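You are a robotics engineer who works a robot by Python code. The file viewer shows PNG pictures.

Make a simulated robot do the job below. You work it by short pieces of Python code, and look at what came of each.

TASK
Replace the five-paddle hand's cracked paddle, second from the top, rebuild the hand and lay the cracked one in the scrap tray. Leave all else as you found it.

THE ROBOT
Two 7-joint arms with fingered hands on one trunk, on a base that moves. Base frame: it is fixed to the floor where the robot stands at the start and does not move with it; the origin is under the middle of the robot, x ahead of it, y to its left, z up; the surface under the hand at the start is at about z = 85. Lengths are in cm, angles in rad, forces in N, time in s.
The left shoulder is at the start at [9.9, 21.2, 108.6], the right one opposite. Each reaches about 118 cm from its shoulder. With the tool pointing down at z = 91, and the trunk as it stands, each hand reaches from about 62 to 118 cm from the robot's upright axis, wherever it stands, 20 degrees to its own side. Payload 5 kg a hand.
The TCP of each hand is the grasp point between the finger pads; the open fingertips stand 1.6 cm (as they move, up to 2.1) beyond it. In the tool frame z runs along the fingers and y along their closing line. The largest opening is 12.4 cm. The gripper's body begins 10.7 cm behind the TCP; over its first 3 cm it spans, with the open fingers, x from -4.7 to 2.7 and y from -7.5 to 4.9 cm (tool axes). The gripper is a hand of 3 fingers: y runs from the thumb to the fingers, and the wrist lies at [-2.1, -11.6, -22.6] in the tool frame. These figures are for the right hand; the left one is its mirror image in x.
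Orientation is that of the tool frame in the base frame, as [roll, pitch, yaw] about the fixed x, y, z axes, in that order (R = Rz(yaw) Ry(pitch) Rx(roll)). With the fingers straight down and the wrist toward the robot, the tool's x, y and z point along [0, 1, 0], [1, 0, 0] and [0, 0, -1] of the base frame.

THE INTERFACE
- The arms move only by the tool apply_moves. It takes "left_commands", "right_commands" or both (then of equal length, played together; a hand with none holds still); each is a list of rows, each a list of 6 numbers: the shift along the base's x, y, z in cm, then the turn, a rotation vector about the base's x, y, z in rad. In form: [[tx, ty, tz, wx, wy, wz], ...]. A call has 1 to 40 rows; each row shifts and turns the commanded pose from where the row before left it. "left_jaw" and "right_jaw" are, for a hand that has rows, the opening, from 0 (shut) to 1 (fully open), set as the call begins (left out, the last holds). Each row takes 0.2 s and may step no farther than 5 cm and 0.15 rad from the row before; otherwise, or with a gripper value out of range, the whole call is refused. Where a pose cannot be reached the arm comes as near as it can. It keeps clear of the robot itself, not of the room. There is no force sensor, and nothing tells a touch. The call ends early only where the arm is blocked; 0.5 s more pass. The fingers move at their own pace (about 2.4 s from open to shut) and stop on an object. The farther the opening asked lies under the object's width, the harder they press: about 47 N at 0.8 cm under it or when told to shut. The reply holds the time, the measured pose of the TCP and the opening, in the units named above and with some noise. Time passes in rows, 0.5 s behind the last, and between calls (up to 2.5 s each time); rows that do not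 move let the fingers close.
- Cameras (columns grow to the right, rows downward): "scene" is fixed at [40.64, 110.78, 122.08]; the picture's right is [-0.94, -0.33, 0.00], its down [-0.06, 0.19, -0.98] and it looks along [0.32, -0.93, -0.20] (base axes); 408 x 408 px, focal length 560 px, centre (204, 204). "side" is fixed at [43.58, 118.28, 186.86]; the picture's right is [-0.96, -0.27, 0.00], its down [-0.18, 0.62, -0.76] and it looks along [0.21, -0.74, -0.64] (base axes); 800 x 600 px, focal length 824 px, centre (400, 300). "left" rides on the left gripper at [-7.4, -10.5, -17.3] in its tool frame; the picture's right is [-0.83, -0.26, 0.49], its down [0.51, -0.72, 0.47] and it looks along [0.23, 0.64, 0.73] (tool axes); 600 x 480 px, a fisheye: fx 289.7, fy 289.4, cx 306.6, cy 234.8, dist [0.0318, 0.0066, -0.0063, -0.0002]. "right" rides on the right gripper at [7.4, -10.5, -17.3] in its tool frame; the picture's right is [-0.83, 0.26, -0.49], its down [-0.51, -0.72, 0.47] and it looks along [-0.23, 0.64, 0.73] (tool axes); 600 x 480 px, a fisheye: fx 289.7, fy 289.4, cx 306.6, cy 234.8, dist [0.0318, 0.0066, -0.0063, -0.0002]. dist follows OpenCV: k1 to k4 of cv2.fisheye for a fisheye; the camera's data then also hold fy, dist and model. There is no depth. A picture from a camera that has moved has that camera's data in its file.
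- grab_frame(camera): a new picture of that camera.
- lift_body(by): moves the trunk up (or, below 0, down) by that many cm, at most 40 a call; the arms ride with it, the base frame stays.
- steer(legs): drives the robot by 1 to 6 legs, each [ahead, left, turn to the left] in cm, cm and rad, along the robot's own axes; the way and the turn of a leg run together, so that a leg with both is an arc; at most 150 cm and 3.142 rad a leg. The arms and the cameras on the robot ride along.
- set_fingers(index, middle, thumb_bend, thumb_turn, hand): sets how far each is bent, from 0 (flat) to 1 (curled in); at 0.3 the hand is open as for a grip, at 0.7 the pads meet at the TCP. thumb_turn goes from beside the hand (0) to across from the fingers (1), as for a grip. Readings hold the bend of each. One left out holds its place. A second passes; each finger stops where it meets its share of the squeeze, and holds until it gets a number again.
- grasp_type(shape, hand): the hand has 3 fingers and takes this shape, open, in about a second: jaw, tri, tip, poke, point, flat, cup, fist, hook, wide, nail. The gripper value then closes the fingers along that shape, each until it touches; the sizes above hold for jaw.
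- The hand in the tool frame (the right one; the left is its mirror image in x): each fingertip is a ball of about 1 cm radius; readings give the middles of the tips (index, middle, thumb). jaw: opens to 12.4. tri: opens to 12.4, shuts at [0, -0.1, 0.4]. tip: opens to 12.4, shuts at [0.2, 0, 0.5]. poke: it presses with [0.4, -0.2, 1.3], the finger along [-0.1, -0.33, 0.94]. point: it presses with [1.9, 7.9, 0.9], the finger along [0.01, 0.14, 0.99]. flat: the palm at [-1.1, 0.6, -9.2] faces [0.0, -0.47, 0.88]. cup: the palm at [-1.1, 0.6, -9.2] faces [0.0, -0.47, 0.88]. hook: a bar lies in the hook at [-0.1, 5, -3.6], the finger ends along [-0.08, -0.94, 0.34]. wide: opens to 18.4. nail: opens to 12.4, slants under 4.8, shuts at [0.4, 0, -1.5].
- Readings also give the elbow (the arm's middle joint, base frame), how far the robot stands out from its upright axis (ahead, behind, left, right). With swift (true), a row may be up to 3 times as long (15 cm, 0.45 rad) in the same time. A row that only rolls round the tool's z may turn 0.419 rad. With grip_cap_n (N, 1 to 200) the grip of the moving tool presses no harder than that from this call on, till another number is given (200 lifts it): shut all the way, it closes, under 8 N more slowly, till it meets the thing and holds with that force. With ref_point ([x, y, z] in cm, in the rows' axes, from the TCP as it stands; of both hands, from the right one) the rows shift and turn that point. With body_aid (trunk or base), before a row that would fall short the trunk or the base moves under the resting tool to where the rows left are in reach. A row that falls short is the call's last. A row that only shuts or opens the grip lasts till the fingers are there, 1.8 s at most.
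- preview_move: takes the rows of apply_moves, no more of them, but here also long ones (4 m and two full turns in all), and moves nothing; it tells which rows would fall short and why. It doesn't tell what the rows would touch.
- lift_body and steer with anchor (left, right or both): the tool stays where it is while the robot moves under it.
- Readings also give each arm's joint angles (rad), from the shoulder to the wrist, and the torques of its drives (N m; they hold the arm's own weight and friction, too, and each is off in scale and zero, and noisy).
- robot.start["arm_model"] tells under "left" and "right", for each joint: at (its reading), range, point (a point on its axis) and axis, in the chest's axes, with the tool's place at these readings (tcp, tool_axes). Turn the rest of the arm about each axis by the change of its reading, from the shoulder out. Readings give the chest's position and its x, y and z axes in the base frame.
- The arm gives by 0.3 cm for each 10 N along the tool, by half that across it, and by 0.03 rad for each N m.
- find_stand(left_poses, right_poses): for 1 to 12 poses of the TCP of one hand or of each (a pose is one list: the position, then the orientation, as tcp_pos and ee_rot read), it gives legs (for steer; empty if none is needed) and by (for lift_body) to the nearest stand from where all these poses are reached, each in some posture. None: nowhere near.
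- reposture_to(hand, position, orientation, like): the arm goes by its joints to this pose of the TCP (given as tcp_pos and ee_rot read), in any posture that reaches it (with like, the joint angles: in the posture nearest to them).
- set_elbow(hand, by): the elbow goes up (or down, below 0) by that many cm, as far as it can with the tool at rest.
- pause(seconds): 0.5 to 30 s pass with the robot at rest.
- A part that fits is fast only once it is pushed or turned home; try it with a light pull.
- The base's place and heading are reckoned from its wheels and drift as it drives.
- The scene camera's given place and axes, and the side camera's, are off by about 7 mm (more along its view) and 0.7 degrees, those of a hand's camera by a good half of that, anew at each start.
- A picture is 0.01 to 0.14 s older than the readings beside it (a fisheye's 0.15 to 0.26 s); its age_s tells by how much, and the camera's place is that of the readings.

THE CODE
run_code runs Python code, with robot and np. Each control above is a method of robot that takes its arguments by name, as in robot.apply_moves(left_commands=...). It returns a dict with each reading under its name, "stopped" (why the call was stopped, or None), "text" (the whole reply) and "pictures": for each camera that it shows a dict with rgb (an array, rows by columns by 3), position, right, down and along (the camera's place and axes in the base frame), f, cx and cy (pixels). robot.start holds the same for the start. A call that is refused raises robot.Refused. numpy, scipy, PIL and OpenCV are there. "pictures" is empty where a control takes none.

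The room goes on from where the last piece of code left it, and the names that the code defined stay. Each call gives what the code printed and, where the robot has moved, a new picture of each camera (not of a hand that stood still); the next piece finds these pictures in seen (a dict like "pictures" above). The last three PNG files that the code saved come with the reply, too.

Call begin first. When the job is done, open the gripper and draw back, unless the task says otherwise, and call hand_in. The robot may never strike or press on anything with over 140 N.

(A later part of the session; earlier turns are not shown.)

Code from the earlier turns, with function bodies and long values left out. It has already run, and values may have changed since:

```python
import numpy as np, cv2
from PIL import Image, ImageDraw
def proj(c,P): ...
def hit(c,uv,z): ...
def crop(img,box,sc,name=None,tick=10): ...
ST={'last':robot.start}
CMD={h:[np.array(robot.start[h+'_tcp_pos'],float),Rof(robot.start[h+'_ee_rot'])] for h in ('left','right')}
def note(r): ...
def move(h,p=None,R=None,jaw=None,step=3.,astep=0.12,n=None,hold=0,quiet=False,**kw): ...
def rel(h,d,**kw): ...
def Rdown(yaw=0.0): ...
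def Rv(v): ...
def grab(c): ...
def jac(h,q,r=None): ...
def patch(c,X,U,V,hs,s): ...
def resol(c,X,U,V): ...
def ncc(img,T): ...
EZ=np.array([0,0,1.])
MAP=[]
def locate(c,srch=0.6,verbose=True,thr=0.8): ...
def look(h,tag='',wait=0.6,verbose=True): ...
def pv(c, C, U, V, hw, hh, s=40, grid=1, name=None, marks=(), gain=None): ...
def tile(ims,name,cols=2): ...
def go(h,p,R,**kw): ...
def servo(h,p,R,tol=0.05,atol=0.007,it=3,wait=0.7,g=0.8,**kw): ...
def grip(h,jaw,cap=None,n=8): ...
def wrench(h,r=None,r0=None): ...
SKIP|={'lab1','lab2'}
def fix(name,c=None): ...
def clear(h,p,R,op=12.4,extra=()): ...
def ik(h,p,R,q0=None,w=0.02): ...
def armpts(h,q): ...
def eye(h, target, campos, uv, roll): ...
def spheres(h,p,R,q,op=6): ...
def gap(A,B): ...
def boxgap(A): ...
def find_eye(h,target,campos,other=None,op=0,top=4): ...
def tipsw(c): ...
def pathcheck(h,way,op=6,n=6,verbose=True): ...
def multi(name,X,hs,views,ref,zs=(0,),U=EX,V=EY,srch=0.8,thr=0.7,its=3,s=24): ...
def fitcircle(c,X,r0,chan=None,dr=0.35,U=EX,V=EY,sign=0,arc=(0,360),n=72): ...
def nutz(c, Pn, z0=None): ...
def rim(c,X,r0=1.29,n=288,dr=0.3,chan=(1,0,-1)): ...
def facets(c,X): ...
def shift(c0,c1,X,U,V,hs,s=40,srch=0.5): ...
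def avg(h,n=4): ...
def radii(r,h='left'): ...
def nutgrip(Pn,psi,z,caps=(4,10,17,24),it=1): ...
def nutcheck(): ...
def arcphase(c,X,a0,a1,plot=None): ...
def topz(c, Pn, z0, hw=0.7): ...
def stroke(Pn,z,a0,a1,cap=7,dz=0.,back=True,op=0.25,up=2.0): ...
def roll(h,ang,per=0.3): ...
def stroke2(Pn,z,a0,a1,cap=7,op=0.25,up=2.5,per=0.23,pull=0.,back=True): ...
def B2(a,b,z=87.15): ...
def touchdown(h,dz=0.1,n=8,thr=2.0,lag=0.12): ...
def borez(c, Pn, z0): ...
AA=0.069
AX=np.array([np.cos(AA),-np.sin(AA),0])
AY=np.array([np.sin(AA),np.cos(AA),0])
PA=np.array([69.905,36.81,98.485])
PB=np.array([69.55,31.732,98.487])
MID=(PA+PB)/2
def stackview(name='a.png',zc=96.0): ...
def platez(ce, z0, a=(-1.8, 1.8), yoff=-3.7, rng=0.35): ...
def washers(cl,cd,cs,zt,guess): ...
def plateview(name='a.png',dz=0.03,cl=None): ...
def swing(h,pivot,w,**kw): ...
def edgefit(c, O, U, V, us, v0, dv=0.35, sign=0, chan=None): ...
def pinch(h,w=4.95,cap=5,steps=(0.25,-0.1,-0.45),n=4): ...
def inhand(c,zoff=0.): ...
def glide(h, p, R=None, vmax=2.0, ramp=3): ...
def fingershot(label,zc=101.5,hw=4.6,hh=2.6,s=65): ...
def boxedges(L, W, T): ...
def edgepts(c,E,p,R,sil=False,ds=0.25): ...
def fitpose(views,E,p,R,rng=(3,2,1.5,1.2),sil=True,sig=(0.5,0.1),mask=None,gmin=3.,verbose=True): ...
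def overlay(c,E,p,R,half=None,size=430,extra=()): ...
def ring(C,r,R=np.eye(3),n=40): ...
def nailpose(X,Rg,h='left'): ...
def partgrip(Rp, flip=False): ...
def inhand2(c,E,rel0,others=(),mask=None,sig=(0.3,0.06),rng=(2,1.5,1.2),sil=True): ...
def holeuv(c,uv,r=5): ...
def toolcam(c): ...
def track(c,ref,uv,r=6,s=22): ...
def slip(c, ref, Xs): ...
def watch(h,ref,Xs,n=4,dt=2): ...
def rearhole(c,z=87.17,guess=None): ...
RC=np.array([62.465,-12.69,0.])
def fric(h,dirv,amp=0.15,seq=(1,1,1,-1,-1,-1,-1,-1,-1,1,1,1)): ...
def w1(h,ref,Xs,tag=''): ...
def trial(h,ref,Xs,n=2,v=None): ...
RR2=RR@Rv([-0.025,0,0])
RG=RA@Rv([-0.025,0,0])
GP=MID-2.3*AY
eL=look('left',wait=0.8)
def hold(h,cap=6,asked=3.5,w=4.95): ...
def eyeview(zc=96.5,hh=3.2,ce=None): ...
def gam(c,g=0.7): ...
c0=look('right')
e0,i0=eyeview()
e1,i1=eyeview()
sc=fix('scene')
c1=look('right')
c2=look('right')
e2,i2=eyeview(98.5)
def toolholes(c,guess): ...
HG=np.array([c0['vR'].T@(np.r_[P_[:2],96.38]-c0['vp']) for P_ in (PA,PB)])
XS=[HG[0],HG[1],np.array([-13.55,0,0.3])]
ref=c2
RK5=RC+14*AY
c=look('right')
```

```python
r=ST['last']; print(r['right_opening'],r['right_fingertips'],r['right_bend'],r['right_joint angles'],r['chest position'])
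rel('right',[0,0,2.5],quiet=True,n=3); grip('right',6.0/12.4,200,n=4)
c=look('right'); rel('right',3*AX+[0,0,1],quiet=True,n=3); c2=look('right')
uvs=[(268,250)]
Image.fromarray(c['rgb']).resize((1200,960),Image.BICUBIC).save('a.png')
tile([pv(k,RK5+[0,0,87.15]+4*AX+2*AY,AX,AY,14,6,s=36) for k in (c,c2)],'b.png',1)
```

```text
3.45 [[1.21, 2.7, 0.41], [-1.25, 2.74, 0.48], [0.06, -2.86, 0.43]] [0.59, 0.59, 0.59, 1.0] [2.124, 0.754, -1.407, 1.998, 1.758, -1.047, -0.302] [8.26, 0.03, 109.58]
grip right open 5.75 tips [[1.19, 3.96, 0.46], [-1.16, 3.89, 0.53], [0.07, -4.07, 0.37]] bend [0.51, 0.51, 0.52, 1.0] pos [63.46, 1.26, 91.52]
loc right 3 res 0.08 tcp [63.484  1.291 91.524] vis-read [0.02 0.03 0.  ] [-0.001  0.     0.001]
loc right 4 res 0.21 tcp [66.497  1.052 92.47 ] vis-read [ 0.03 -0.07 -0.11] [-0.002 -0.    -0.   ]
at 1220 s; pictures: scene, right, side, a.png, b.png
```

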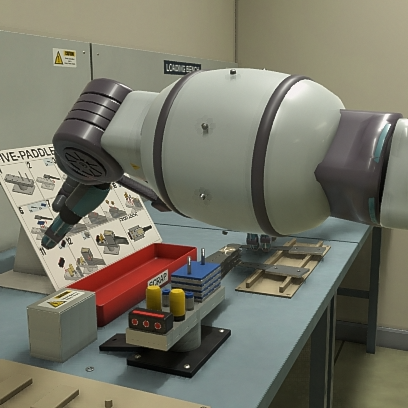

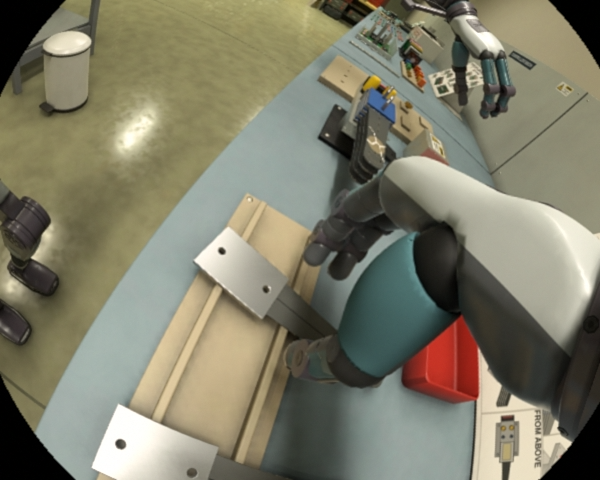

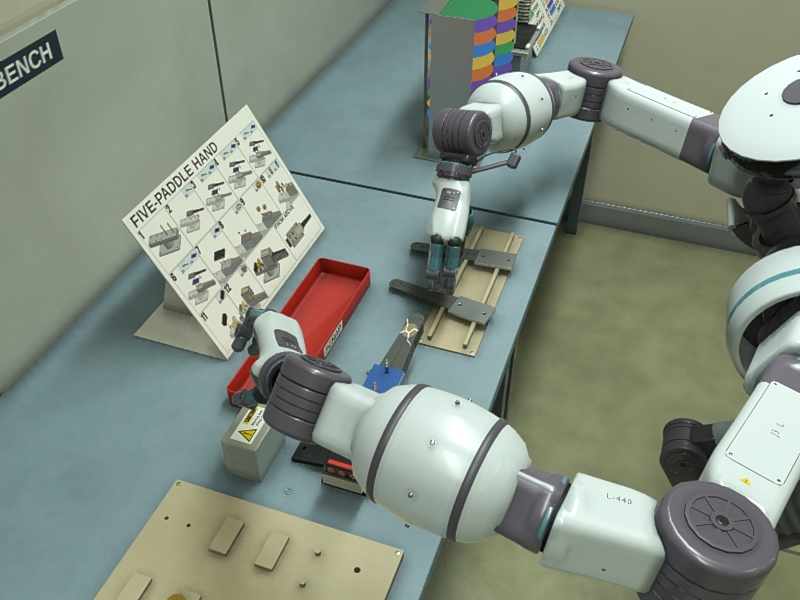

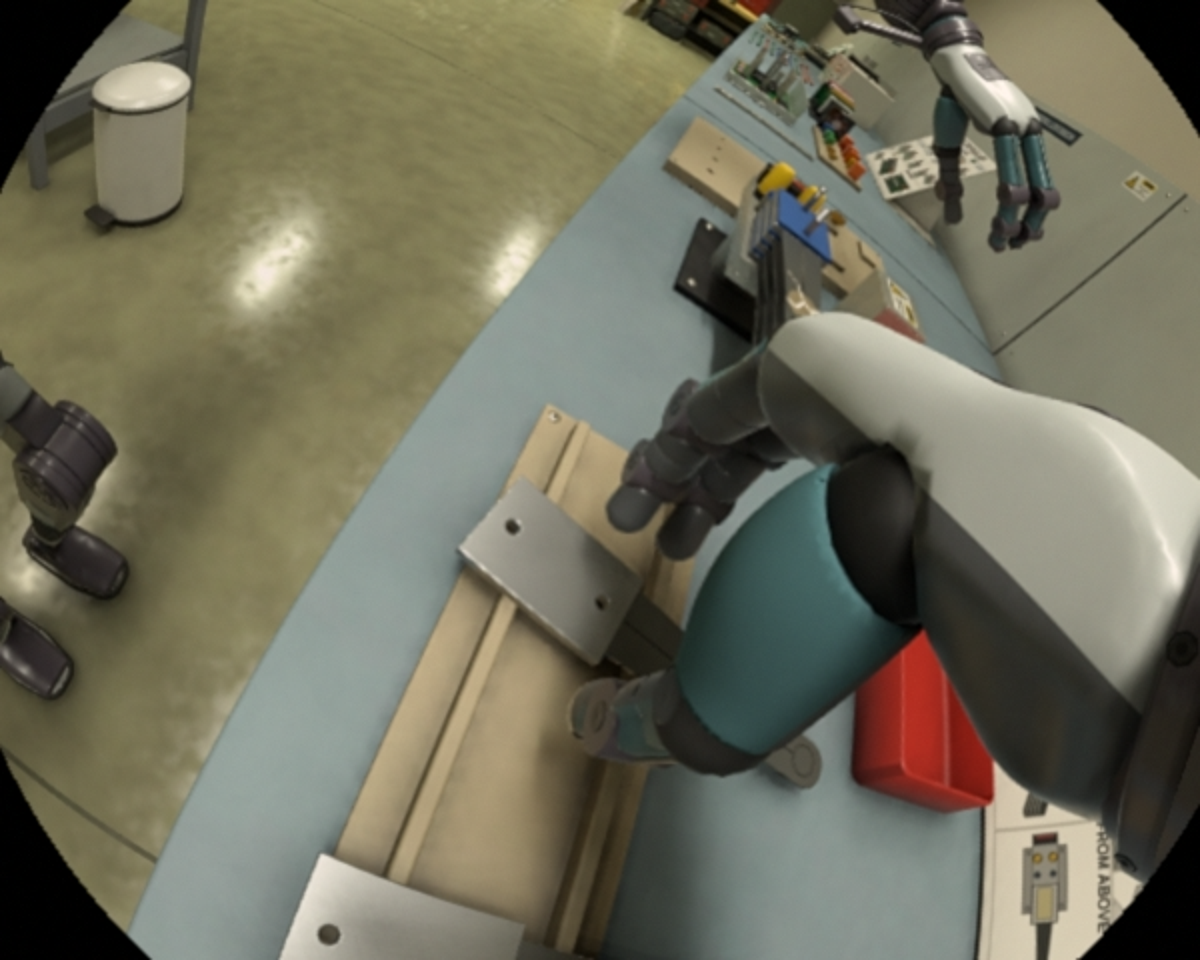

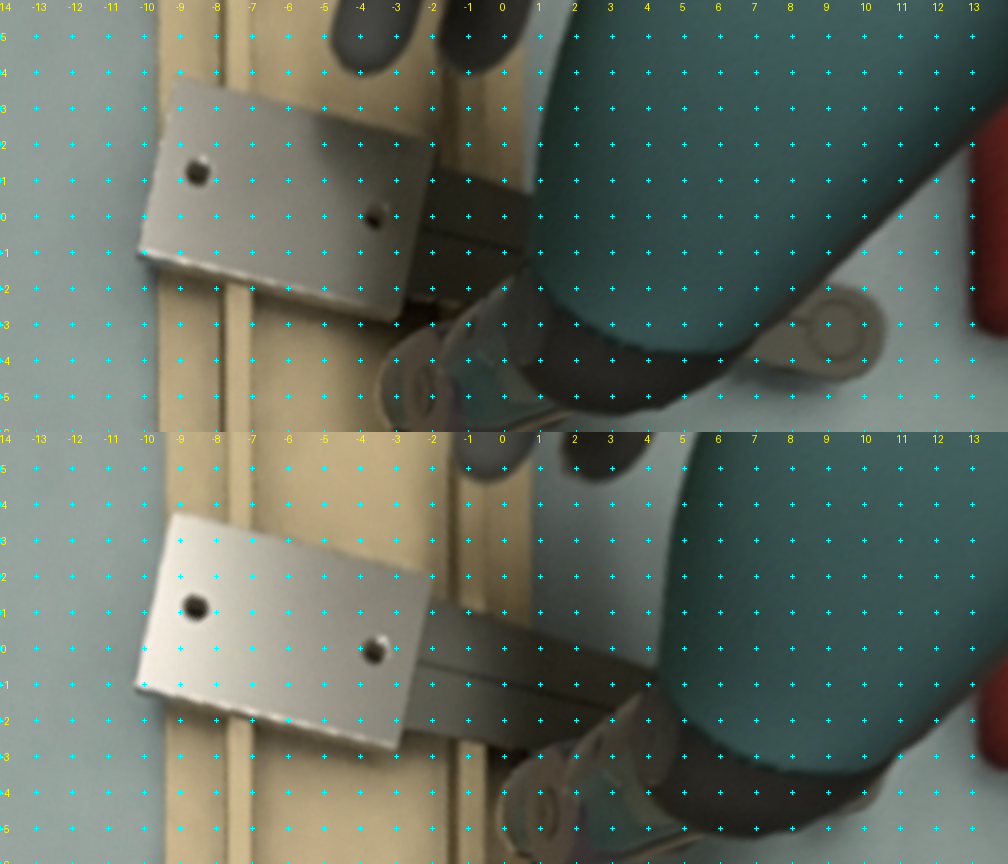

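```python
def holes_on_rack(c,ga,gb,za=87.2,zb=87.07):
    a=hit(c,holeuv(c,proj(c,np.r_[ga[:2],za]),7),za); b=hit(c,holeuv(c,proj(c,np.r_[gb[:2],zb]),7),zb)
    d=b-a; print('holes',np.round([(a-RC)@AX,(a-RC)@AY,(b-RC)@AX,(b-RC)@AY],2),'len %.2f yaw %.3f'%(np.linalg.norm(d[:2]),np.arctan2(d@AY,d@AX))); return a,b
O=RK5+4*AX+2*AY
ha,hb=holes_on_rack(c2,O-8.6*AX+1.15*AY,O-3.6*AX-0.05*AY)
y5=(hb-RC)@AY+0.1
grip('right',7.0/12.4,200,n=3)
servo('right',RC+y5*AY-0.1*AX+[0,0,89.6],RR2,it=1)
c=servo('right',RC+y5*AY-0.1*AX+[0,0,87.33],RR2,it=1,step=0.6)
for a in (6.2,5.6,5.1,4.5):
    grip('right',a/12.4,5,n=3)
c=look('right'); ha,hb=holes_on_rack(c,c['vp']-4.6*AX,c['vp']+0.45*AX)
crop(gam(c),(200,180,480,420),4,'a.png',tick=0)
```

```text
holes [-4.54 17.08  0.41 15.93] len 5.08 yaw -0.229
grip right open 6.85 tips [[1.26, 4.52, 0.54], [-1.22, 4.36, 0.47], [0.01, -4.6, 0.32]] bend [0.47, 0.48, 0.48, 1.0] pos [66.47, 1.12, 92.58]
 servo right n 3 err [ 0.033 -0.068 -0.018] [0.004 0.009 0.   ] read-vis [-0.05 -0.05 -0.05]
 servo right n 3 err [ 0.003  0.034 -0.033] [0.004 0.009 0.   ] read-vis [-0.04  0.01 -0.03]
 servo right n 3 err [ 0.037  0.056 -0.012] [0.003 0.009 0.001] read-vis [-0.07 -0.03 -0.04]
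 servo right n 3 err [ 0.063  0.019 -0.01 ] [-0.002 -0.003  0.001] read-vis [-0.07 -0.01 -0.04]
grip right open 6.16 tips [[1.16, 4.0, 0.51], [-1.23, 4.02, 0.56], [0.0, -4.05, 0.4]] bend [0.5, 0.5, 0.5, 1.0] pos [63.46, 3.32, 87.28]
grip right open 5.64 tips [[1.17, 3.8, 0.52], [-1.14, 3.75, 0.51], [0.03, -3.84, 0.38]] bend [0.52, 0.52, 0.51, 1.0] pos [63.47, 3.32, 87.28]
grip right open 4.88 tips [[1.16, 3.49, 0.48], [-1.18, 3.34, 0.55], [-0.06, -3.52, 0.39]] bend [0.54, 0.55, 0.54, 1.0] pos [63.46, 3.33, 87.28]
grip right open 4.82 tips [[1.35, 3.4, 0.56], [-1.12, 3.13, 0.38], [0.0, -3.5, 0.3]] bend [0.54, 0.56, 0.54, 1.0] pos [63.47, 3.32, 87.26]
loc right 3 res 0.06 tcp [63.546  3.338 87.307] vis-read [0.08 0.02 0.05] [ 0.001 -0.    -0.001]
holes [-4.5  16.73  0.49 15.95] len 5.05 yaw -0.156
at 1232 s; pictures: scene, right, side, a.png
```

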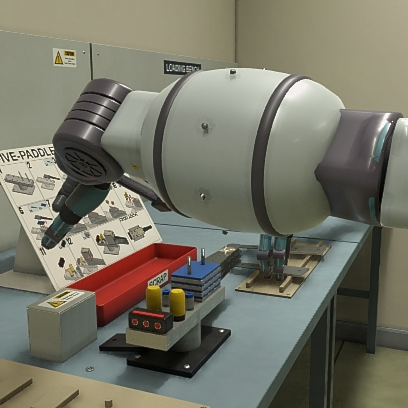

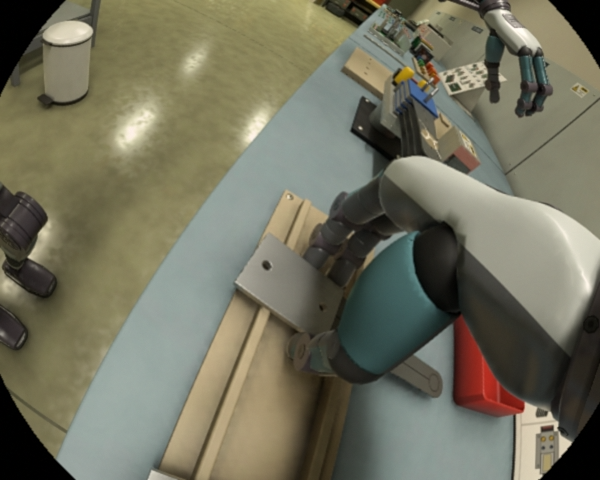

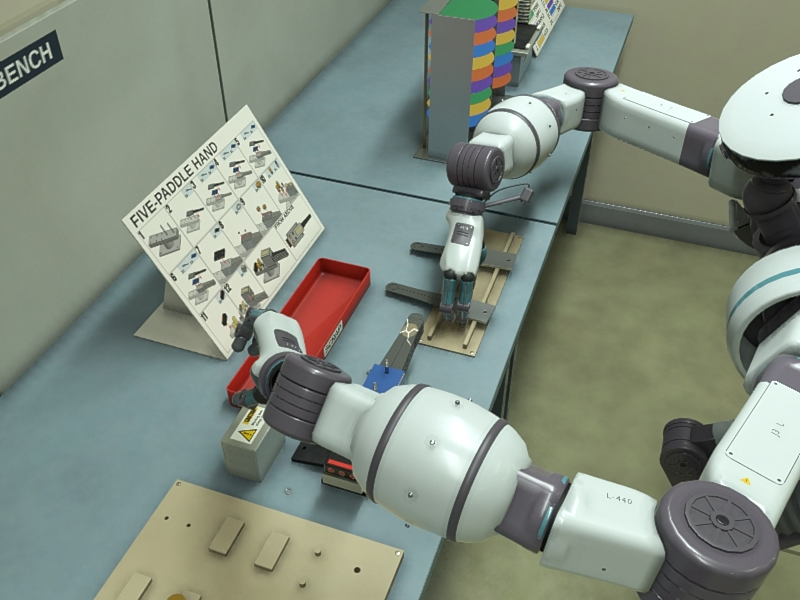

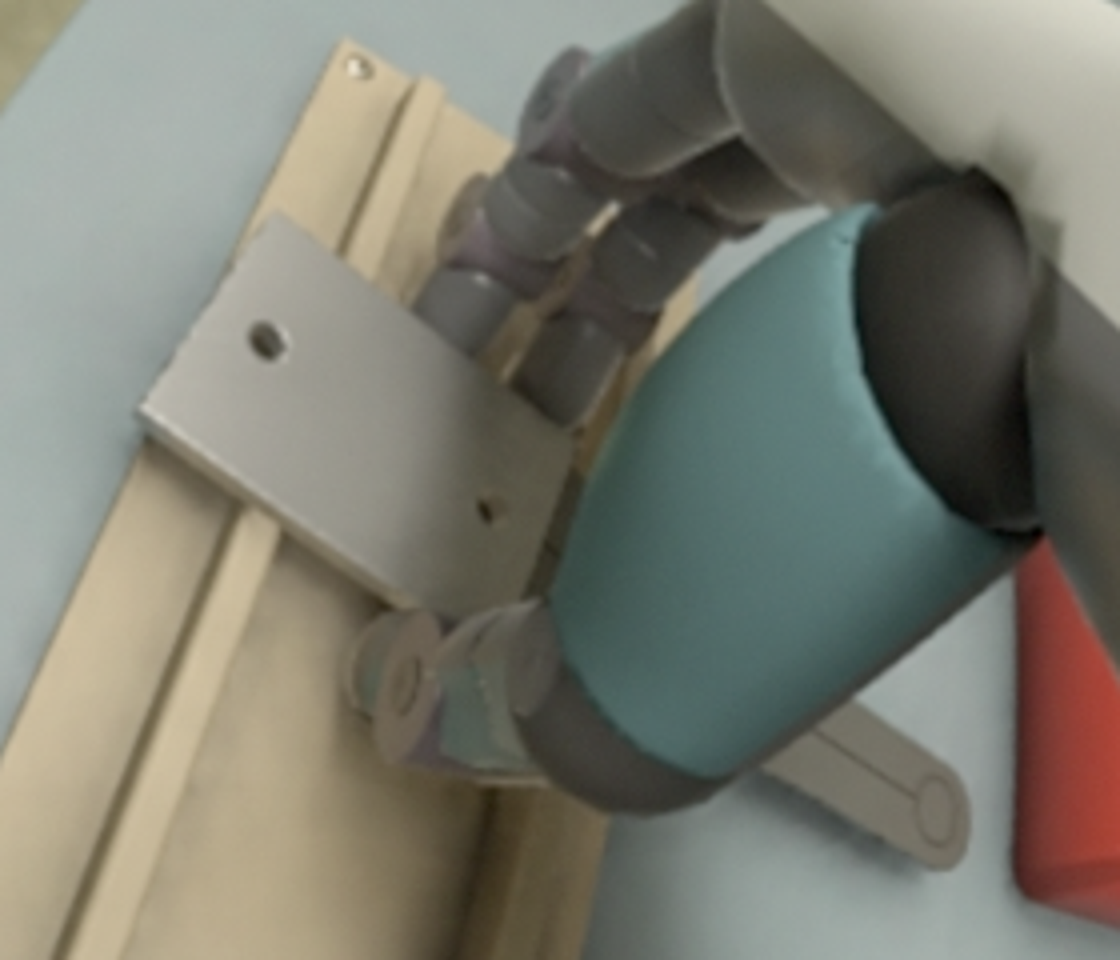

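```python
move('right',R=Rv([0,0,0.156])@CMD['right'][1],n=4,quiet=True)
grip('right',5.7/12.4,200,n=3)
move('right',R=Rv([0,0,-0.156])@CMD['right'][1],n=3,quiet=True)
c=look('right'); ha,hb=holes_on_rack(c,c['vp']-4.6*AX,c['vp']+0.45*AX)
def rackgrip(ha,hb,ahead=2.3,z=87.27,dyaw=0.,it=2):
    d=hb-ha; d[2]=0; d/=np.linalg.norm(d); ctr=(ha+hb)/2+ahead*d; ctr[2]=z
    R=Rdown(np.arctan2(d[1],d[0])+np.pi/2+dyaw)@Rv([-0.025,0,0])
    return servo('right',ctr,R,it=it,step=0.5)
c=rackgrip(ha,hb)
def upweigh():
    rel('right',[0,0,1.1],n=4,quiet=True); note(robot.pause(seconds=0.5)); return avg('right',8)
ra=upweigh(); rel('right',[0,0,-1.1],n=4,quiet=True)
hold('right'); c0=look('right')
ha,hb=holes_on_rack(c0,ha,hb); Xt=ha+18.4*(hb-ha)/np.linalg.norm(hb-ha); Xt[2]=86.45
XS=[c0['vR'].T@(X-c0['vp']) for X in (ha,hb,Xt)]; print(XS)
rb=upweigh(); print(np.round(np.array(rb['right_joint torques'])-ra['right_joint torques'],2),np.round(wrench('right',rb,ra),2))
J=jac('right',rb['right_joint angles'],rb); jz=J[2]/100; dt=np.array(rb['right_joint torques'])-ra['right_joint torques']; print('Fz',jz@dt/(jz@jz),jz)
c=w1('right',c0,XS)
```

```text
grip right open 5.61 tips [[1.18, 3.81, 0.53], [-1.22, 3.78, 0.45], [0.06, -4.0, 0.41]] bend [0.51, 0.52, 0.52, 1.0] pos [63.39, 3.35, 87.29]
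loc right 3 res 0.06 tcp [63.445  3.406 87.324] vis-read [0.03 0.06 0.  ] [-0.001  0.     0.   ]
holes [-4.64 16.17  0.37 16.03] len 5.01 yaw -0.027
 servo right n 3 err [-0.003  0.025  0.006] [-0.004 -0.001  0.001] read-vis [-0.    0.01 -0.03]
pinch 4.5 [[1.23, 3.25, 0.56], [-1.32, 3.42, 0.53], [-0.08, -3.46, 0.39]] [63.79, 3.36, 87.21]
grip right open 4.32 tips [[1.32, 3.1, 0.47], [-1.2, 3.27, 0.54], [0.04, -3.32, 0.42]] bend [0.56, 0.55, 0.56, 1.0] pos [63.8, 3.35, 87.2]
loc right 3 res 0.21 tcp [63.754  3.344 87.229] vis-read [-0.05 -0.01  0.03] [ 0.001 -0.    -0.001]
holes [-4.65 16.11  0.39 16.01] len 5.04 yaw -0.019
[array([ 4.831, -0.105,  0.022]), array([-0.207, -0.074,  0.158]), array([-13.562,   0.005,   0.793])]
[ 1.03 -0.15  0.98 -0.04  0.07  0.27  0.05] [ 0.14  0.34  1.83 -0.05  0.   -0.04]
Fz 1.88194550527377 [ 0.537 -0.02   0.536  0.01   0.045  0.113  0.013]
 1255.4 4.29 [[1.32, 3.1, 0.47], [-1.16, 3.15, 0.48], [0.04, -3.32, 0.42]] [0.56, 0.55, 0.56, 1.0] [(-0.021, 0.04), (0.082, 0.06), (0.361, -0.28)]
at 1255 s; pictures: scene, right, side
```

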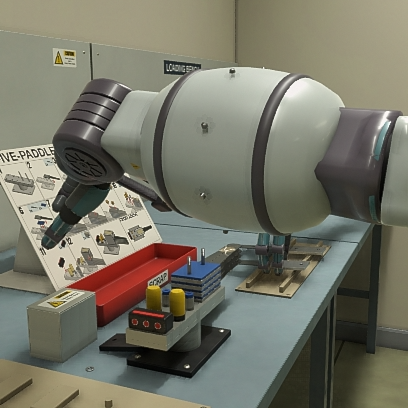

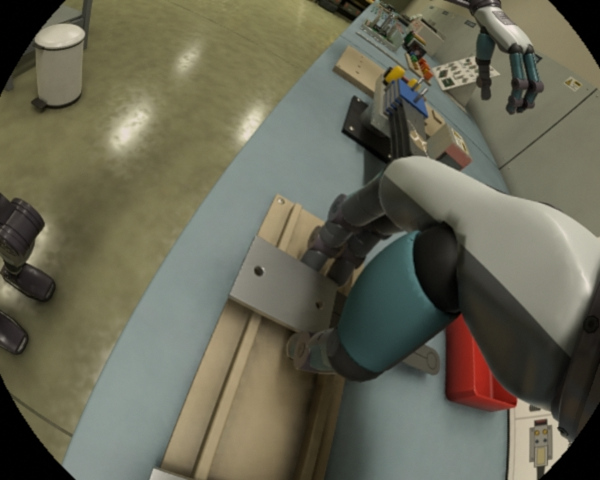

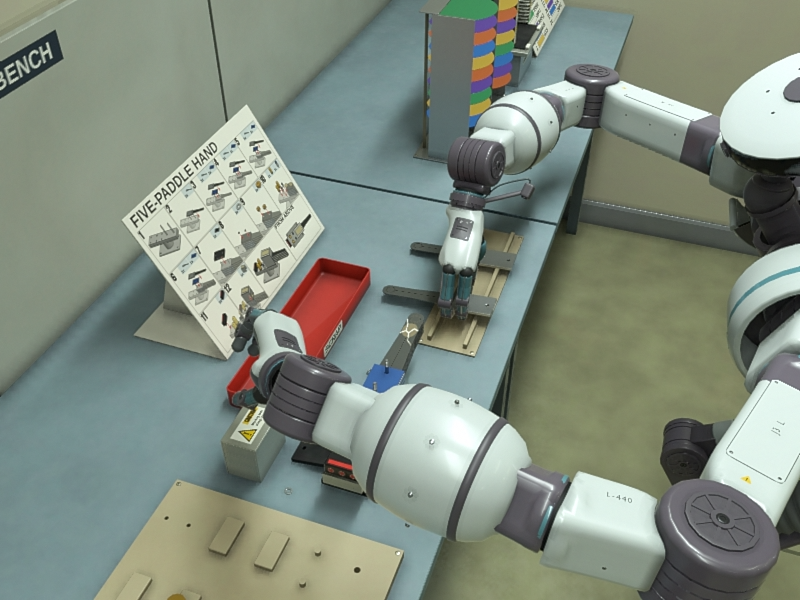

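```python
def rowsrun(h,rows):
    r=note(robot.apply_moves(**{h+'_commands':[[float(x) for x in q] for q in rows]}))
    if r.get('stopped'): raise RuntimeError('stopped')
def vtest(a,n=3): rowsrun('right',[[0,0,a,0,0,0],[0,0,-a,0,0,0]]*n); note(robot.pause(seconds=0.5))
def htest(a,w,n=2,k=3):
    v=-a*AY; rowsrun('right',([list(v)+[0,0,w]]*k+[list(-v)+[0,0,-w]]*k)*n); note(robot.pause(seconds=0.5))
def st(tag):
    c=dict(grab('right'),h='right'); r=ST['last']; s=slip(c,c0,XS); print(tag,r['time'],r['right_opening'],r['right_bend'],[(x[1],x[2]) for x in s])
    return abs(s[1][1])<0.35 and s[1][0]>0.6
for tag,f in (('v0.5',lambda:vtest(0.5)),('h1',lambda:htest(1,0.04)),('v1',lambda:vtest(1.0)),('h2',lambda:htest(2,0.08)),('v1.5',lambda:vtest(1.5)),('h2',lambda:htest(2,0.08))):
    f()
    if not st(tag): break
```

```text
v0.5 1257.4 4.29 [0.56, 0.55, 0.56, 1.0] [(-0.02, 0.04), (0.079, 0.03), (0.369, -0.32)]
h1 1260.9 4.52 [0.56, 0.55, 0.55, 1.0] [(-0.187, -0.27), (-0.029, 0.05), (0.456, 0.41)]
v1 1263.2 4.54 [0.56, 0.55, 0.55, 1.0] [(-0.306, 0.65), (0.031, 0.32), (0.562, -2.53)]
h2 1266.6 4.5 [0.56, 0.55, 0.56, 1.0] [(-0.163, -0.77), (0.025, -0.58), (0.501, -0.47)]
v1.5 1268.8 4.52 [0.56, 0.55, 0.56, 1.0] [(-0.158, -0.85), (0.02, -0.57), (0.502, -0.58)]
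h2 1272.1 4.46 [0.56, 0.55, 0.55, 1.0] [(-0.085, -1.24), (0.033, -0.85), (0.496, 0.12)]
at 1272 s; pictures: scene, side
```

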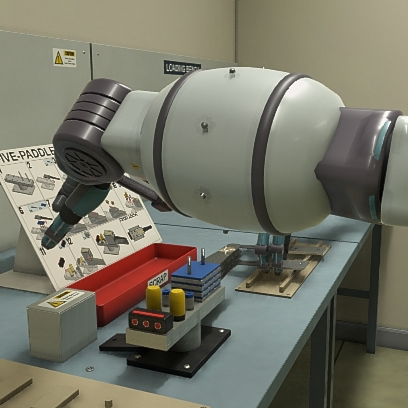

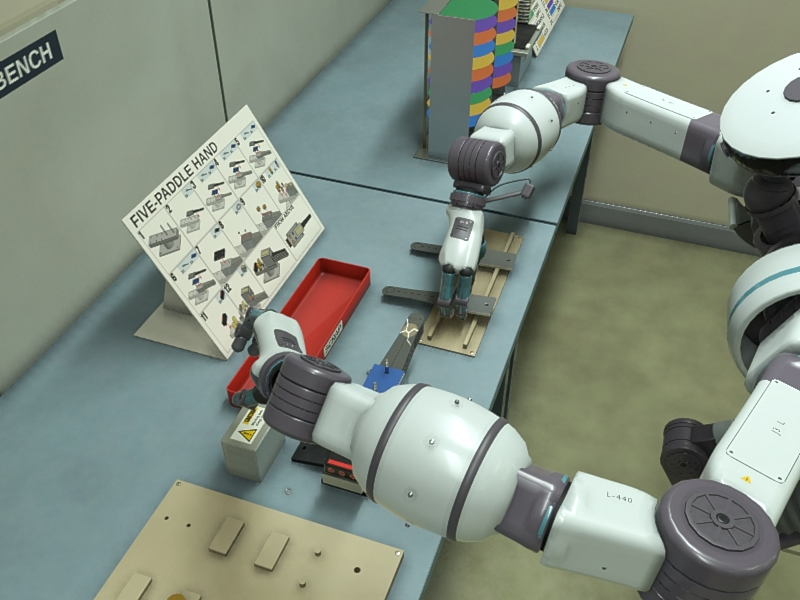

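```python
rel('right',[0,0,-1.05],n=4,quiet=True)
grip('right',5.7/12.4,200,n=3)
def sf(h,i,m,t,show_=True):
    r=note(robot.set_fingers(index=i,middle=m,thumb_bend=t,hand=h))
    if show_: print('sf',(i,m,t),r[h+'_opening'],r[h+'_bend'],r[h+'_fingertips'],r[h+'_shape'])
    return r
sf('right',0.51,0.51,0.51)
c=look('right'); ha,hb=holes_on_rack(c,ha,hb)
for b in (0.525,0.535,0.545,0.555,0.565,0.575):
    sf('right',b,b,b)
c0=look('right'); ha,hb=holes_on_rack(c0,ha,hb)
crop(gam(c0),(200,180,480,420),4,'a.png',tick=0)
```

```text
grip right open 5.59 tips [[1.22, 3.78, 0.47], [-1.15, 3.84, 0.43], [-0.04, -3.87, 0.34]] bend [0.52, 0.51, 0.52, 1.0] pos [63.57, 3.17, 87.16]
sf (0.51, 0.51, 0.51) 6.42 [0.51, 0.51, 0.51, 1.0] [[0.8, 3.82, 0.46], [-1.51, 3.85, 0.47], [0.02, -3.99, 0.45]] fingers
loc right 3 res 0.93 tcp [63.659  3.236 87.222] vis-read [0.09 0.06 0.06] [-0.     0.    -0.002]
holes [-4.68 15.94  0.39 15.94] len 5.08 yaw 0.000
sf (0.525, 0.525, 0.525) 6.28 [0.52, 0.52, 0.52, 1.0] [[0.8, 3.81, 0.48], [-1.52, 3.69, 0.55], [-0.02, -3.86, 0.41]] fingers
sf (0.535, 0.535, 0.535) 5.89 [0.53, 0.53, 0.53, 1.0] [[0.81, 3.61, 0.5], [-1.52, 3.6, 0.49], [-0.01, -3.81, 0.38]] fingers
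sf (0.545, 0.545, 0.545) 5.58 [0.54, 0.54, 0.54, 1.0] [[0.78, 3.4, 0.51], [-1.53, 3.54, 0.47], [0.07, -3.6, 0.38]] fingers
sf (0.555, 0.555, 0.555) 5.28 [0.55, 0.55, 0.54, 1.0] [[0.86, 3.37, 0.44], [-1.7, 3.37, 0.41], [0.11, -3.4, 0.27]] fingers
sf (0.565, 0.565, 0.565) 5.28 [0.55, 0.55, 0.55, 1.0] [[0.91, 3.21, 0.54], [-1.63, 3.26, 0.46], [0.07, -3.45, 0.39]] fingers
sf (0.575, 0.575, 0.575) 5.03 [0.58, 0.58, 0.57, 1.0] [[0.45, 2.9, 0.42], [-1.57, 2.69, 0.42], [0.11, -3.58, 0.41]] fingers
loc right 3 res 0.90 tcp [63.672  3.239 87.243] vis-read [0.09 0.05 0.05] [-0.     0.    -0.002]
holes [-4.52 16.15  0.48 15.64] len 5.02 yaw -0.101
at 1283 s; pictures: scene, right, side, a.png
```

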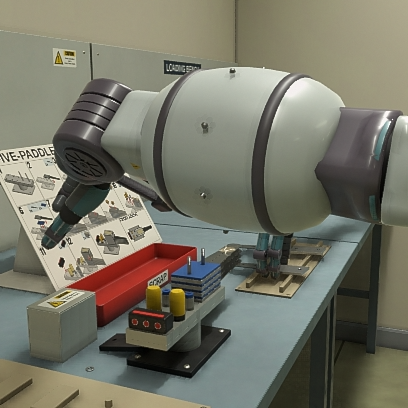

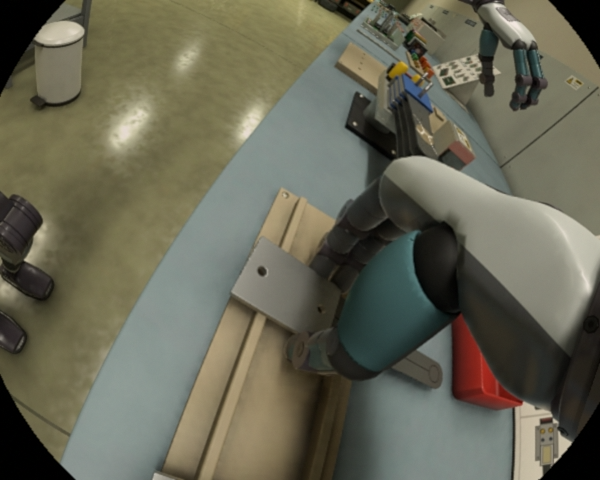

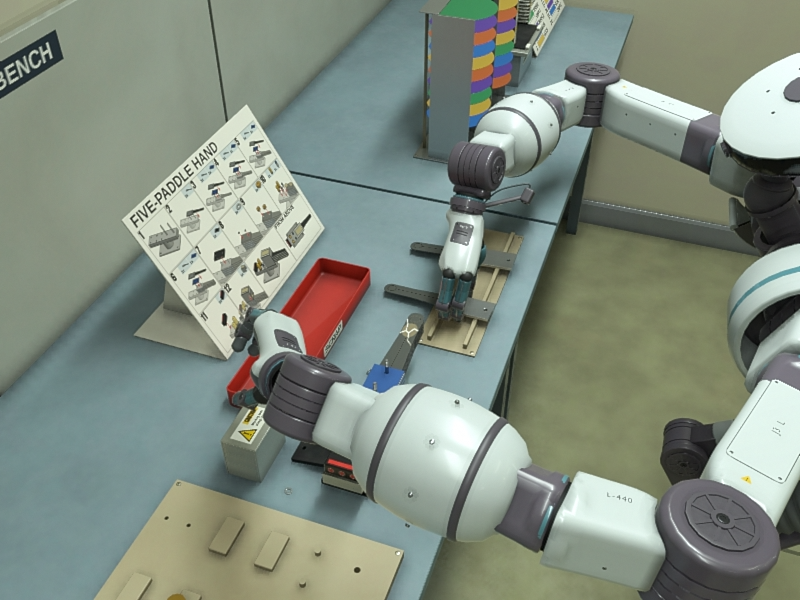

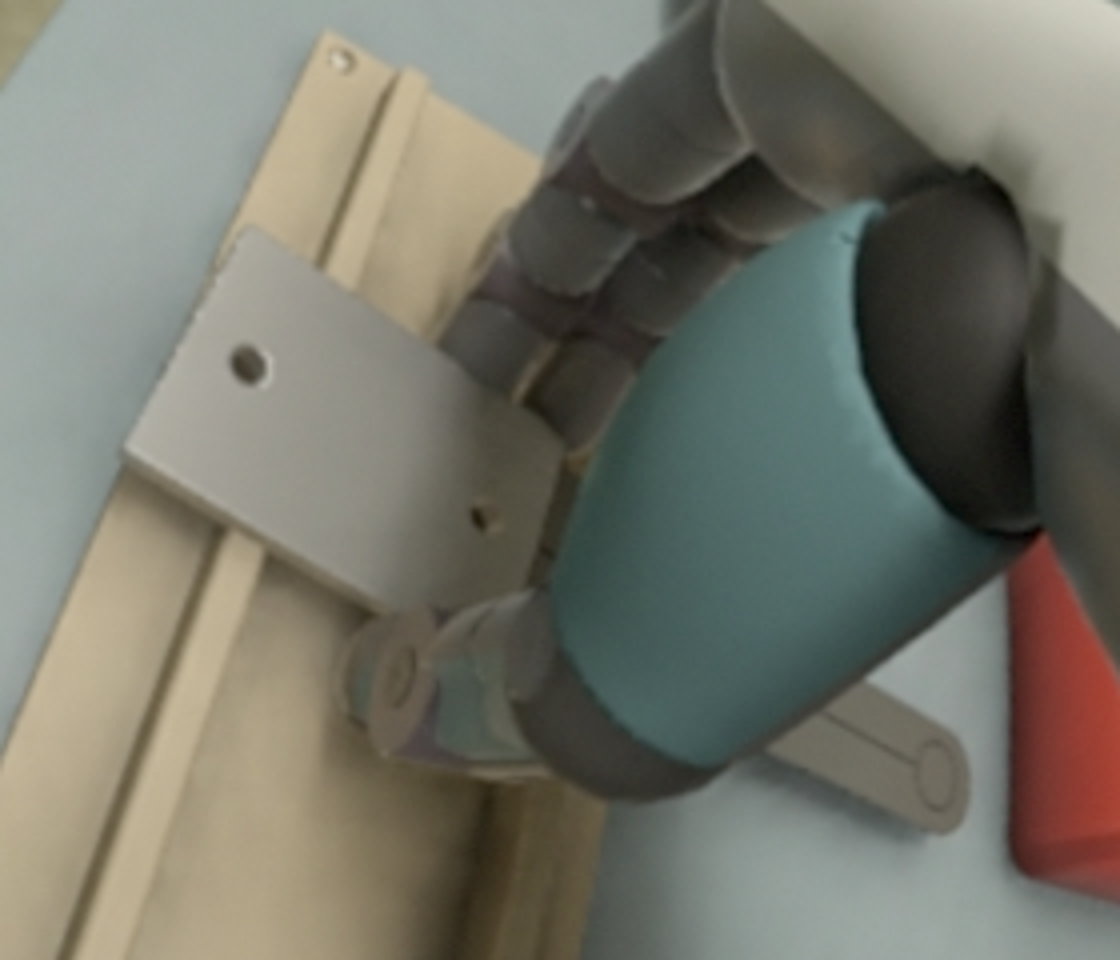

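```python
sf('right',0.51,0.51,0.51)
rel('right',[0,0,2.8],n=4,quiet=True)
note(robot.grasp_type(shape='tri',hand='right')); grip('right',5.8/12.4,200,n=6)
c=look('right'); ha,hb=holes_on_rack(c,ha,hb)
def locdbg(c):
    for f in MAP:
        if f['name'] in SKIP: continue
        I,ok=patch(c,f['X'],f['U'],f['V'],f['hs']+0.6,f['s'])
        if not ok or resol(c,f['X'],f['U'],f['V'])[1]<2.2: continue
        m,dx,dy=ncc(I,f['T'])
        if m>0.8: print('  ',f['name'],round(m,2),round(dx/f['s'],2),round(dy/f['s'],2))
locdbg(c)
c=rackgrip(ha,hb,it=1); locdbg(c)
hold('right',cap=9); c0=look('right')
ha,hb=holes_on_rack(c0,ha,hb); Xt=ha+18.4*(hb-ha)/np.linalg.norm(hb-ha); Xt[2]=86.45
XS=[c0['vR'].T@(X-c0['vp']) for X in (ha,hb,Xt)]; print(XS)
rel('right',[0,0,1.1],n=4,quiet=True); st('up')
pS=CMD['right'][0].copy(); RS_=Rdown(np.pi/2-AA)@Rv([-0.025,0,0])
for k in range(4):
    move('right',pS-7*AY+[0,0,1.5],Rv([0,0,0.35])@RS_,n=14,quiet=True)
    if not st('out'): break
    move('right',pS,RS_,n=14,quiet=True)
    if not st('back'): break
```

```text
sf (0.51, 0.51, 0.51) 6.54 [0.51, 0.51, 0.5, 1.0] [[0.84, 3.85, 0.45], [-1.61, 3.81, 0.5], [-0.35, -3.98, 0.3]] fingers
grip right open 5.81 tips [[1.19, 3.9, 0.54], [-1.17, 3.92, 0.52], [-0.06, -3.99, 0.3]] bend [0.51, 0.51, 0.5, 1.0] pos [63.7, 3.32, 90.07]
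loc right 3 res 0.17 tcp [63.758  3.283 90.089] vis-read [ 0.06 -0.04  0.02] [ 0.001 -0.     0.   ]
holes [-4.45 16.17  0.72 15.78] len 5.18 yaw -0.074
   bs1 0.88 0.06 0.28
   rk1c 0.88 -0.0 0.01
   bs1c 0.97 0.01 -0.03
 servo right n 3 err [0.008 0.072 0.053] [-0.003  0.002  0.006] read-vis [ 0.03 -0.05 -0.05]
 servo right n 3 err [ 0.013 -0.005 -0.039] [-0.003  0.001 -0.004] read-vis [-0.1   0.07  0.03]
   bs1 0.88 0.11 0.35
   rk1c 0.87 -0.0 0.0
   bs1c 0.97 0.0 -0.01
pinch 4.56 [[1.25, 3.38, 0.47], [-1.25, 3.3, 0.49], [-0.02, -3.44, 0.34]] [63.89, 3.12, 87.27]
grip right open 4.51 tips [[1.19, 3.24, 0.48], [-1.26, 3.36, 0.47], [0.05, -3.32, 0.31]] bend [0.55, 0.55, 0.55, 1.0] pos [63.87, 3.11, 87.26]
loc right 3 res 0.09 tcp [63.977  3.041 87.235] vis-read [ 0.1  -0.07 -0.02] [ 0. -0.  0.]
holes [-4.45 16.27  0.67 15.79] len 5.14 yaw -0.094
[array([4.892, 0.09 , 0.041]), array([-0.25 ,  0.008,  0.165]), array([-13.501,  -0.21 ,   0.772])]
up 1300.2 4.5 [0.55, 0.55, 0.55, 1.0] [(0.029, -0.02), (0.008, 0.23), (0.012, -0.37)]
out 1303.5 4.5 [0.55, 0.55, 0.55, 1.0] [(-0.021, -0.27), (-0.236, 1.14), (-0.002, -0.52)]
back 1306.7 4.34 [0.55, 0.55, 0.56, 1.0] [(0.159, -0.37), (0.084, -0.33), (0.009, 0.07)]
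out 1309.8 4.34 [0.55, 0.55, 0.56, 1.0] [(0.13, -0.48), (-0.249, 0.72), (-0.012, -0.01)]
back 1313.1 4.34 [0.55, 0.55, 0.56, 1.0] [(0.185, -0.27), (0.094, -0.08), (0.003, -0.1)]
out 1316.3 4.34 [0.55, 0.55, 0.56, 1.0] [(0.044, 0.14), (-0.157, 0.87), (0.133, -0.84)]
back 1319.4 4.34 [0.55, 0.55, 0.56, 1.0] [(0.052, -0.15), (0.083, 0.12), (0.241, -0.29)]
out 1322.6 4.35 [0.55, 0.55, 0.56, 1.0] [(0.019, -0.98), (-0.182, 0.56), (0.282, 1.1)]
back 1325.8 4.38 [0.55, 0.55, 0.56, 1.0] [(0.116, -0.69), (0.07, -0.17), (0.29, 1.25)]
at 1326 s; pictures: scene, right, side
```

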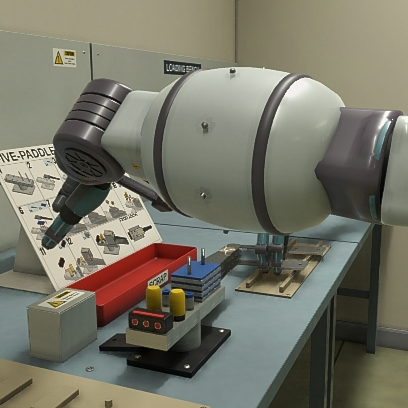

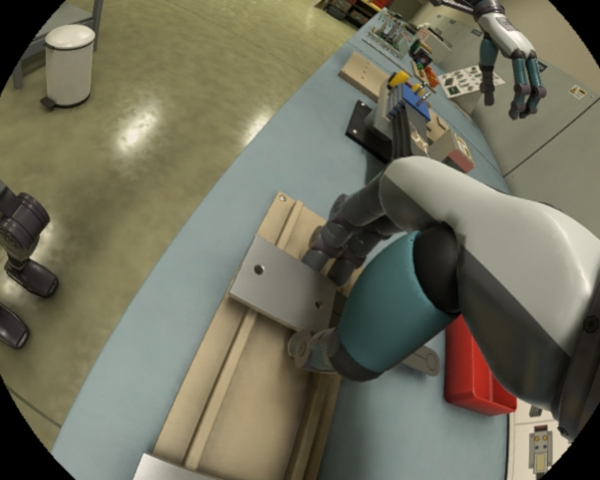

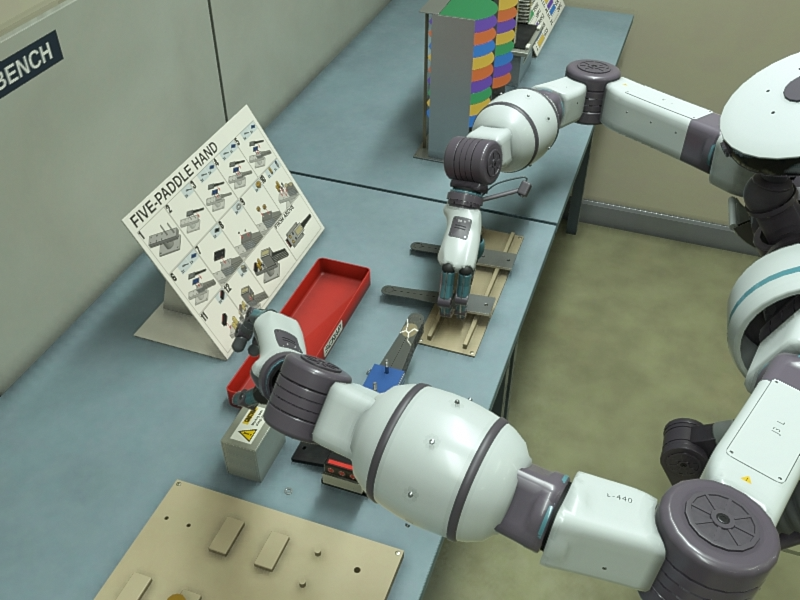

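```python
rel('right',[0,0,-1.08],n=5,quiet=True)
grip('right',5.8/12.4,200,n=3)
c=look('right'); P5H=holes_on_rack(c,c['vp']-4.85*AX,c['vp']+0.25*AX)
rel('right',[0,0,5],n=3,quiet=True)
go('right',[65,10,102],Rdown(0.8),quiet=True)
c=servo('right',MID+[0,0,101.5],RG,it=1)
cS=c
Image.fromarray(gam(c,0.8)).resize((1200,960),Image.BICUBIC).save('a.png')
e,i=eyeview(95.5); i.save('b.png')
```

```text
grip right open 5.94 tips [[1.16, 3.84, 0.49], [-1.19, 3.9, 0.52], [0.0, -4.22, 0.34]] bend [0.51, 0.51, 0.5, 1.0] pos [63.86, 3.06, 87.26]
loc right 3 res 0.02 tcp [63.926  3.059 87.179] vis-read [ 0.06 -0.02 -0.04] [-0.001  0.    -0.001]
holes [-4.54 15.89  0.56 15.84] len 5.10 yaw -0.010
 servo right n 14 err [-0.008  0.116 -0.105] [ 0.    -0.004 -0.004] read-vis [-0.01 -0.05  0.03]
 servo right n 14 err [ 0.025  0.022 -0.007] [ 0.    -0.004 -0.004] read-vis [-0.01 -0.02  0.01]
at 1338 s; pictures: scene, right, side, a.png, b.png
```

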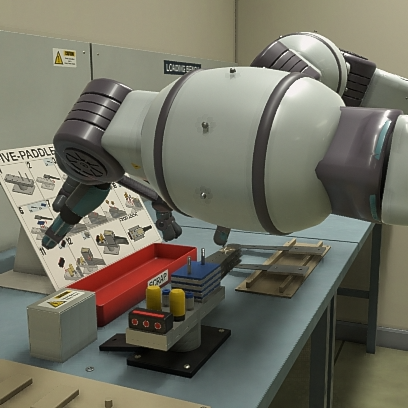

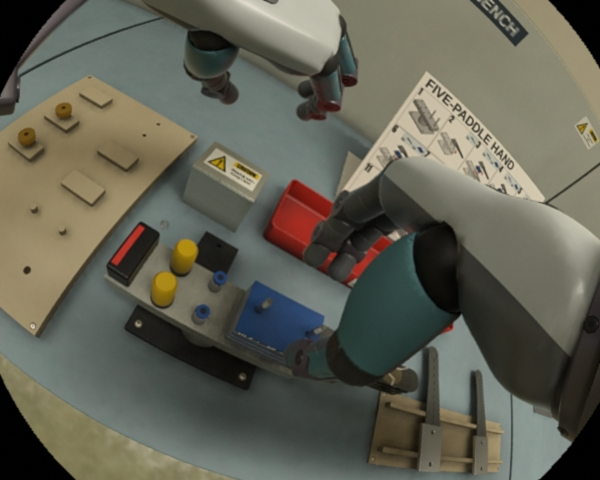

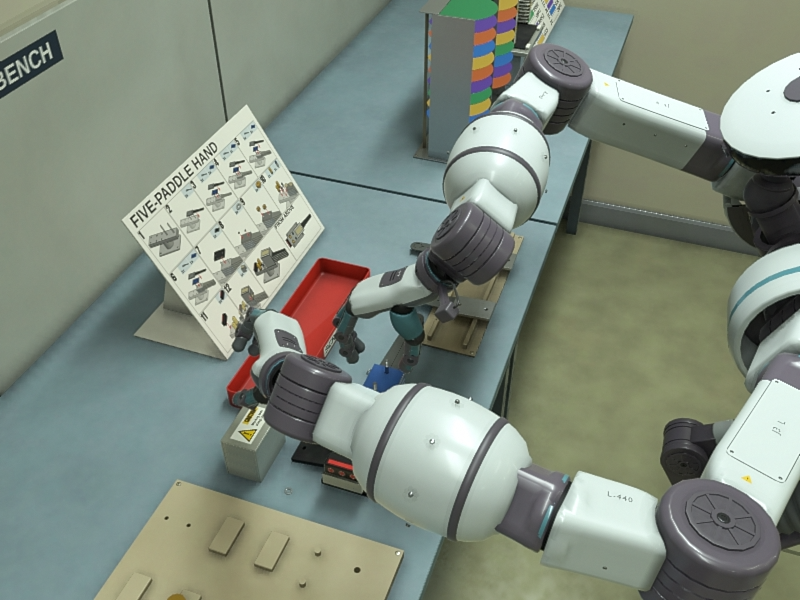

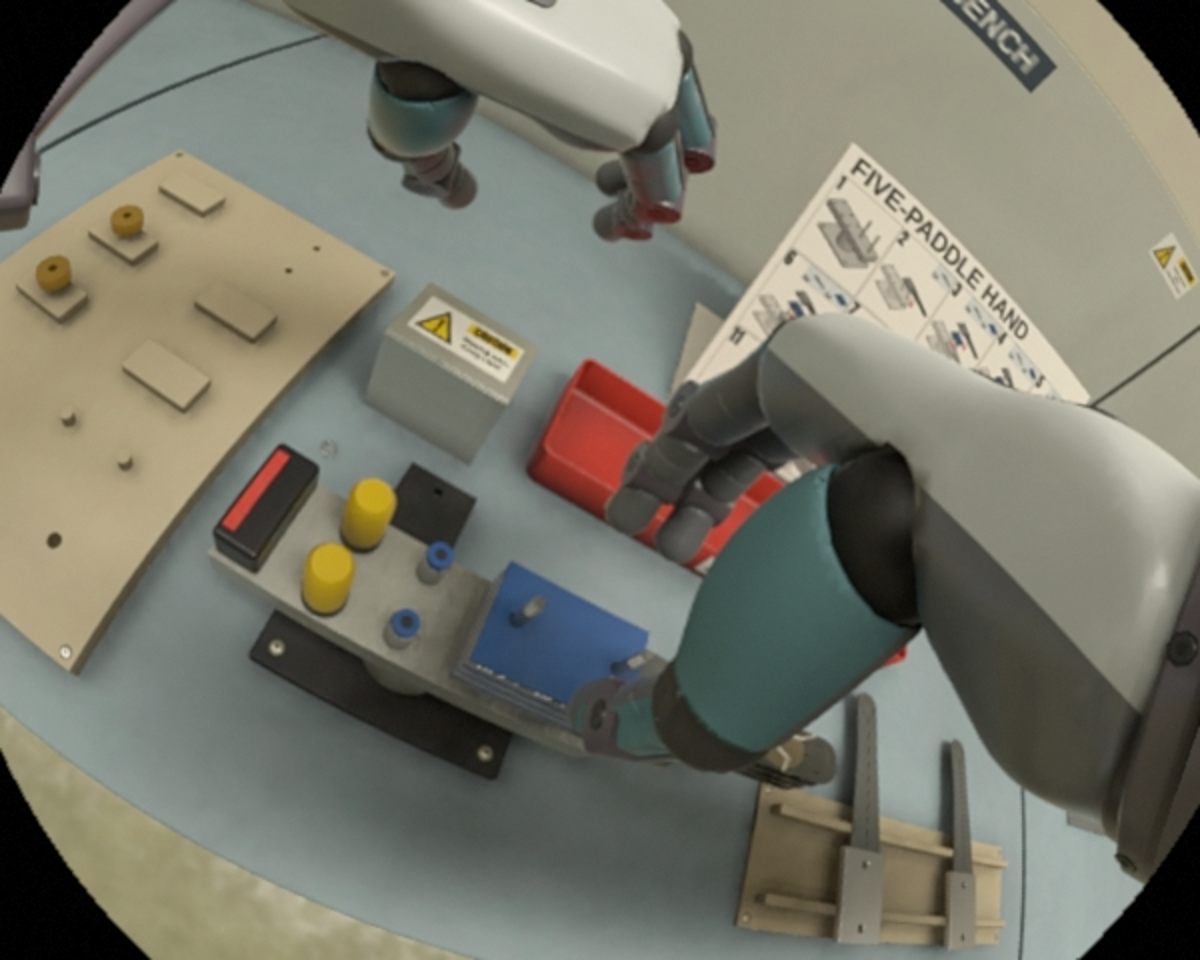

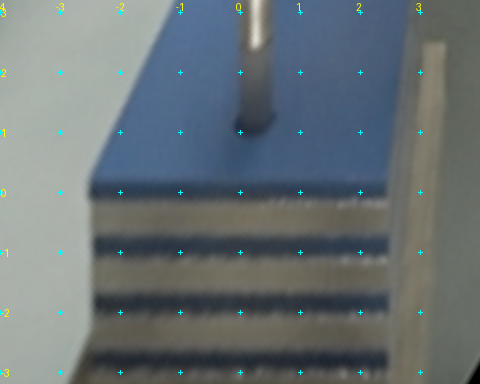

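```python
c=servo('right',MID+[0,0,96.02],RG,it=3,step=1.0,tol=0.04)
pinch('right',steps=(0.25,-0.15,-0.5),cap=3); grip('right',3.7/12.4,3,n=5)
c0=look('right'); e0,i0=eyeview(96)
rel('right',[0,0,1.0],n=8,quiet=True); c=look('right'); e1,i1=eyeview(96)
r=ST['last']; print(r['right_opening'],r['right_fingertips'])
sc=fix('scene')
tile([i0,i1,crop(gam(c0),(235,210,395,370),3,tick=0),crop(gam(c),(235,210,395,370),3,tick=0),crop(gam(sc),(160,235,240,315),6,tick=0)],'a.png',2)
```

```text
servo right n 13 err [-0.033 -0.044 -0.022] [ 0.001 -0.004 -0.003] read-vis [ 0.02 -0.13  0.06]
 servo right n 13 err [-0.033 -0.039 -0.002] [ 0.    -0.004  0.005] read-vis [ 0.02 -0.14  0.04]
pinch 4.66 [[1.19, 3.27, 0.47], [-1.21, 3.3, 0.55], [-0.02, -3.39, 0.25]] [69.71, 34.09, 96.06]
grip right open 4.63 tips [[1.19, 3.27, 0.47], [-1.21, 3.3, 0.55], [0.02, -3.42, 0.37]] bend [0.55, 0.55, 0.55, 1.0] pos [69.71, 34.1, 96.07]
loc right 13 res 0.07 tcp [69.698 34.23  96.022] vis-read [-0.01  0.13 -0.05] [ 0.    -0.002  0.001]
loc right 12 res 0.06 tcp [69.711 34.247 96.942] vis-read [0.05 0.05 0.01] [ 0.001 -0.002  0.001]
4.62 [[1.19, 3.27, 0.47], [-1.21, 3.3, 0.55], [0.02, -3.42, 0.37]]
at 1348 s; pictures: scene, right, side, a.png
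```

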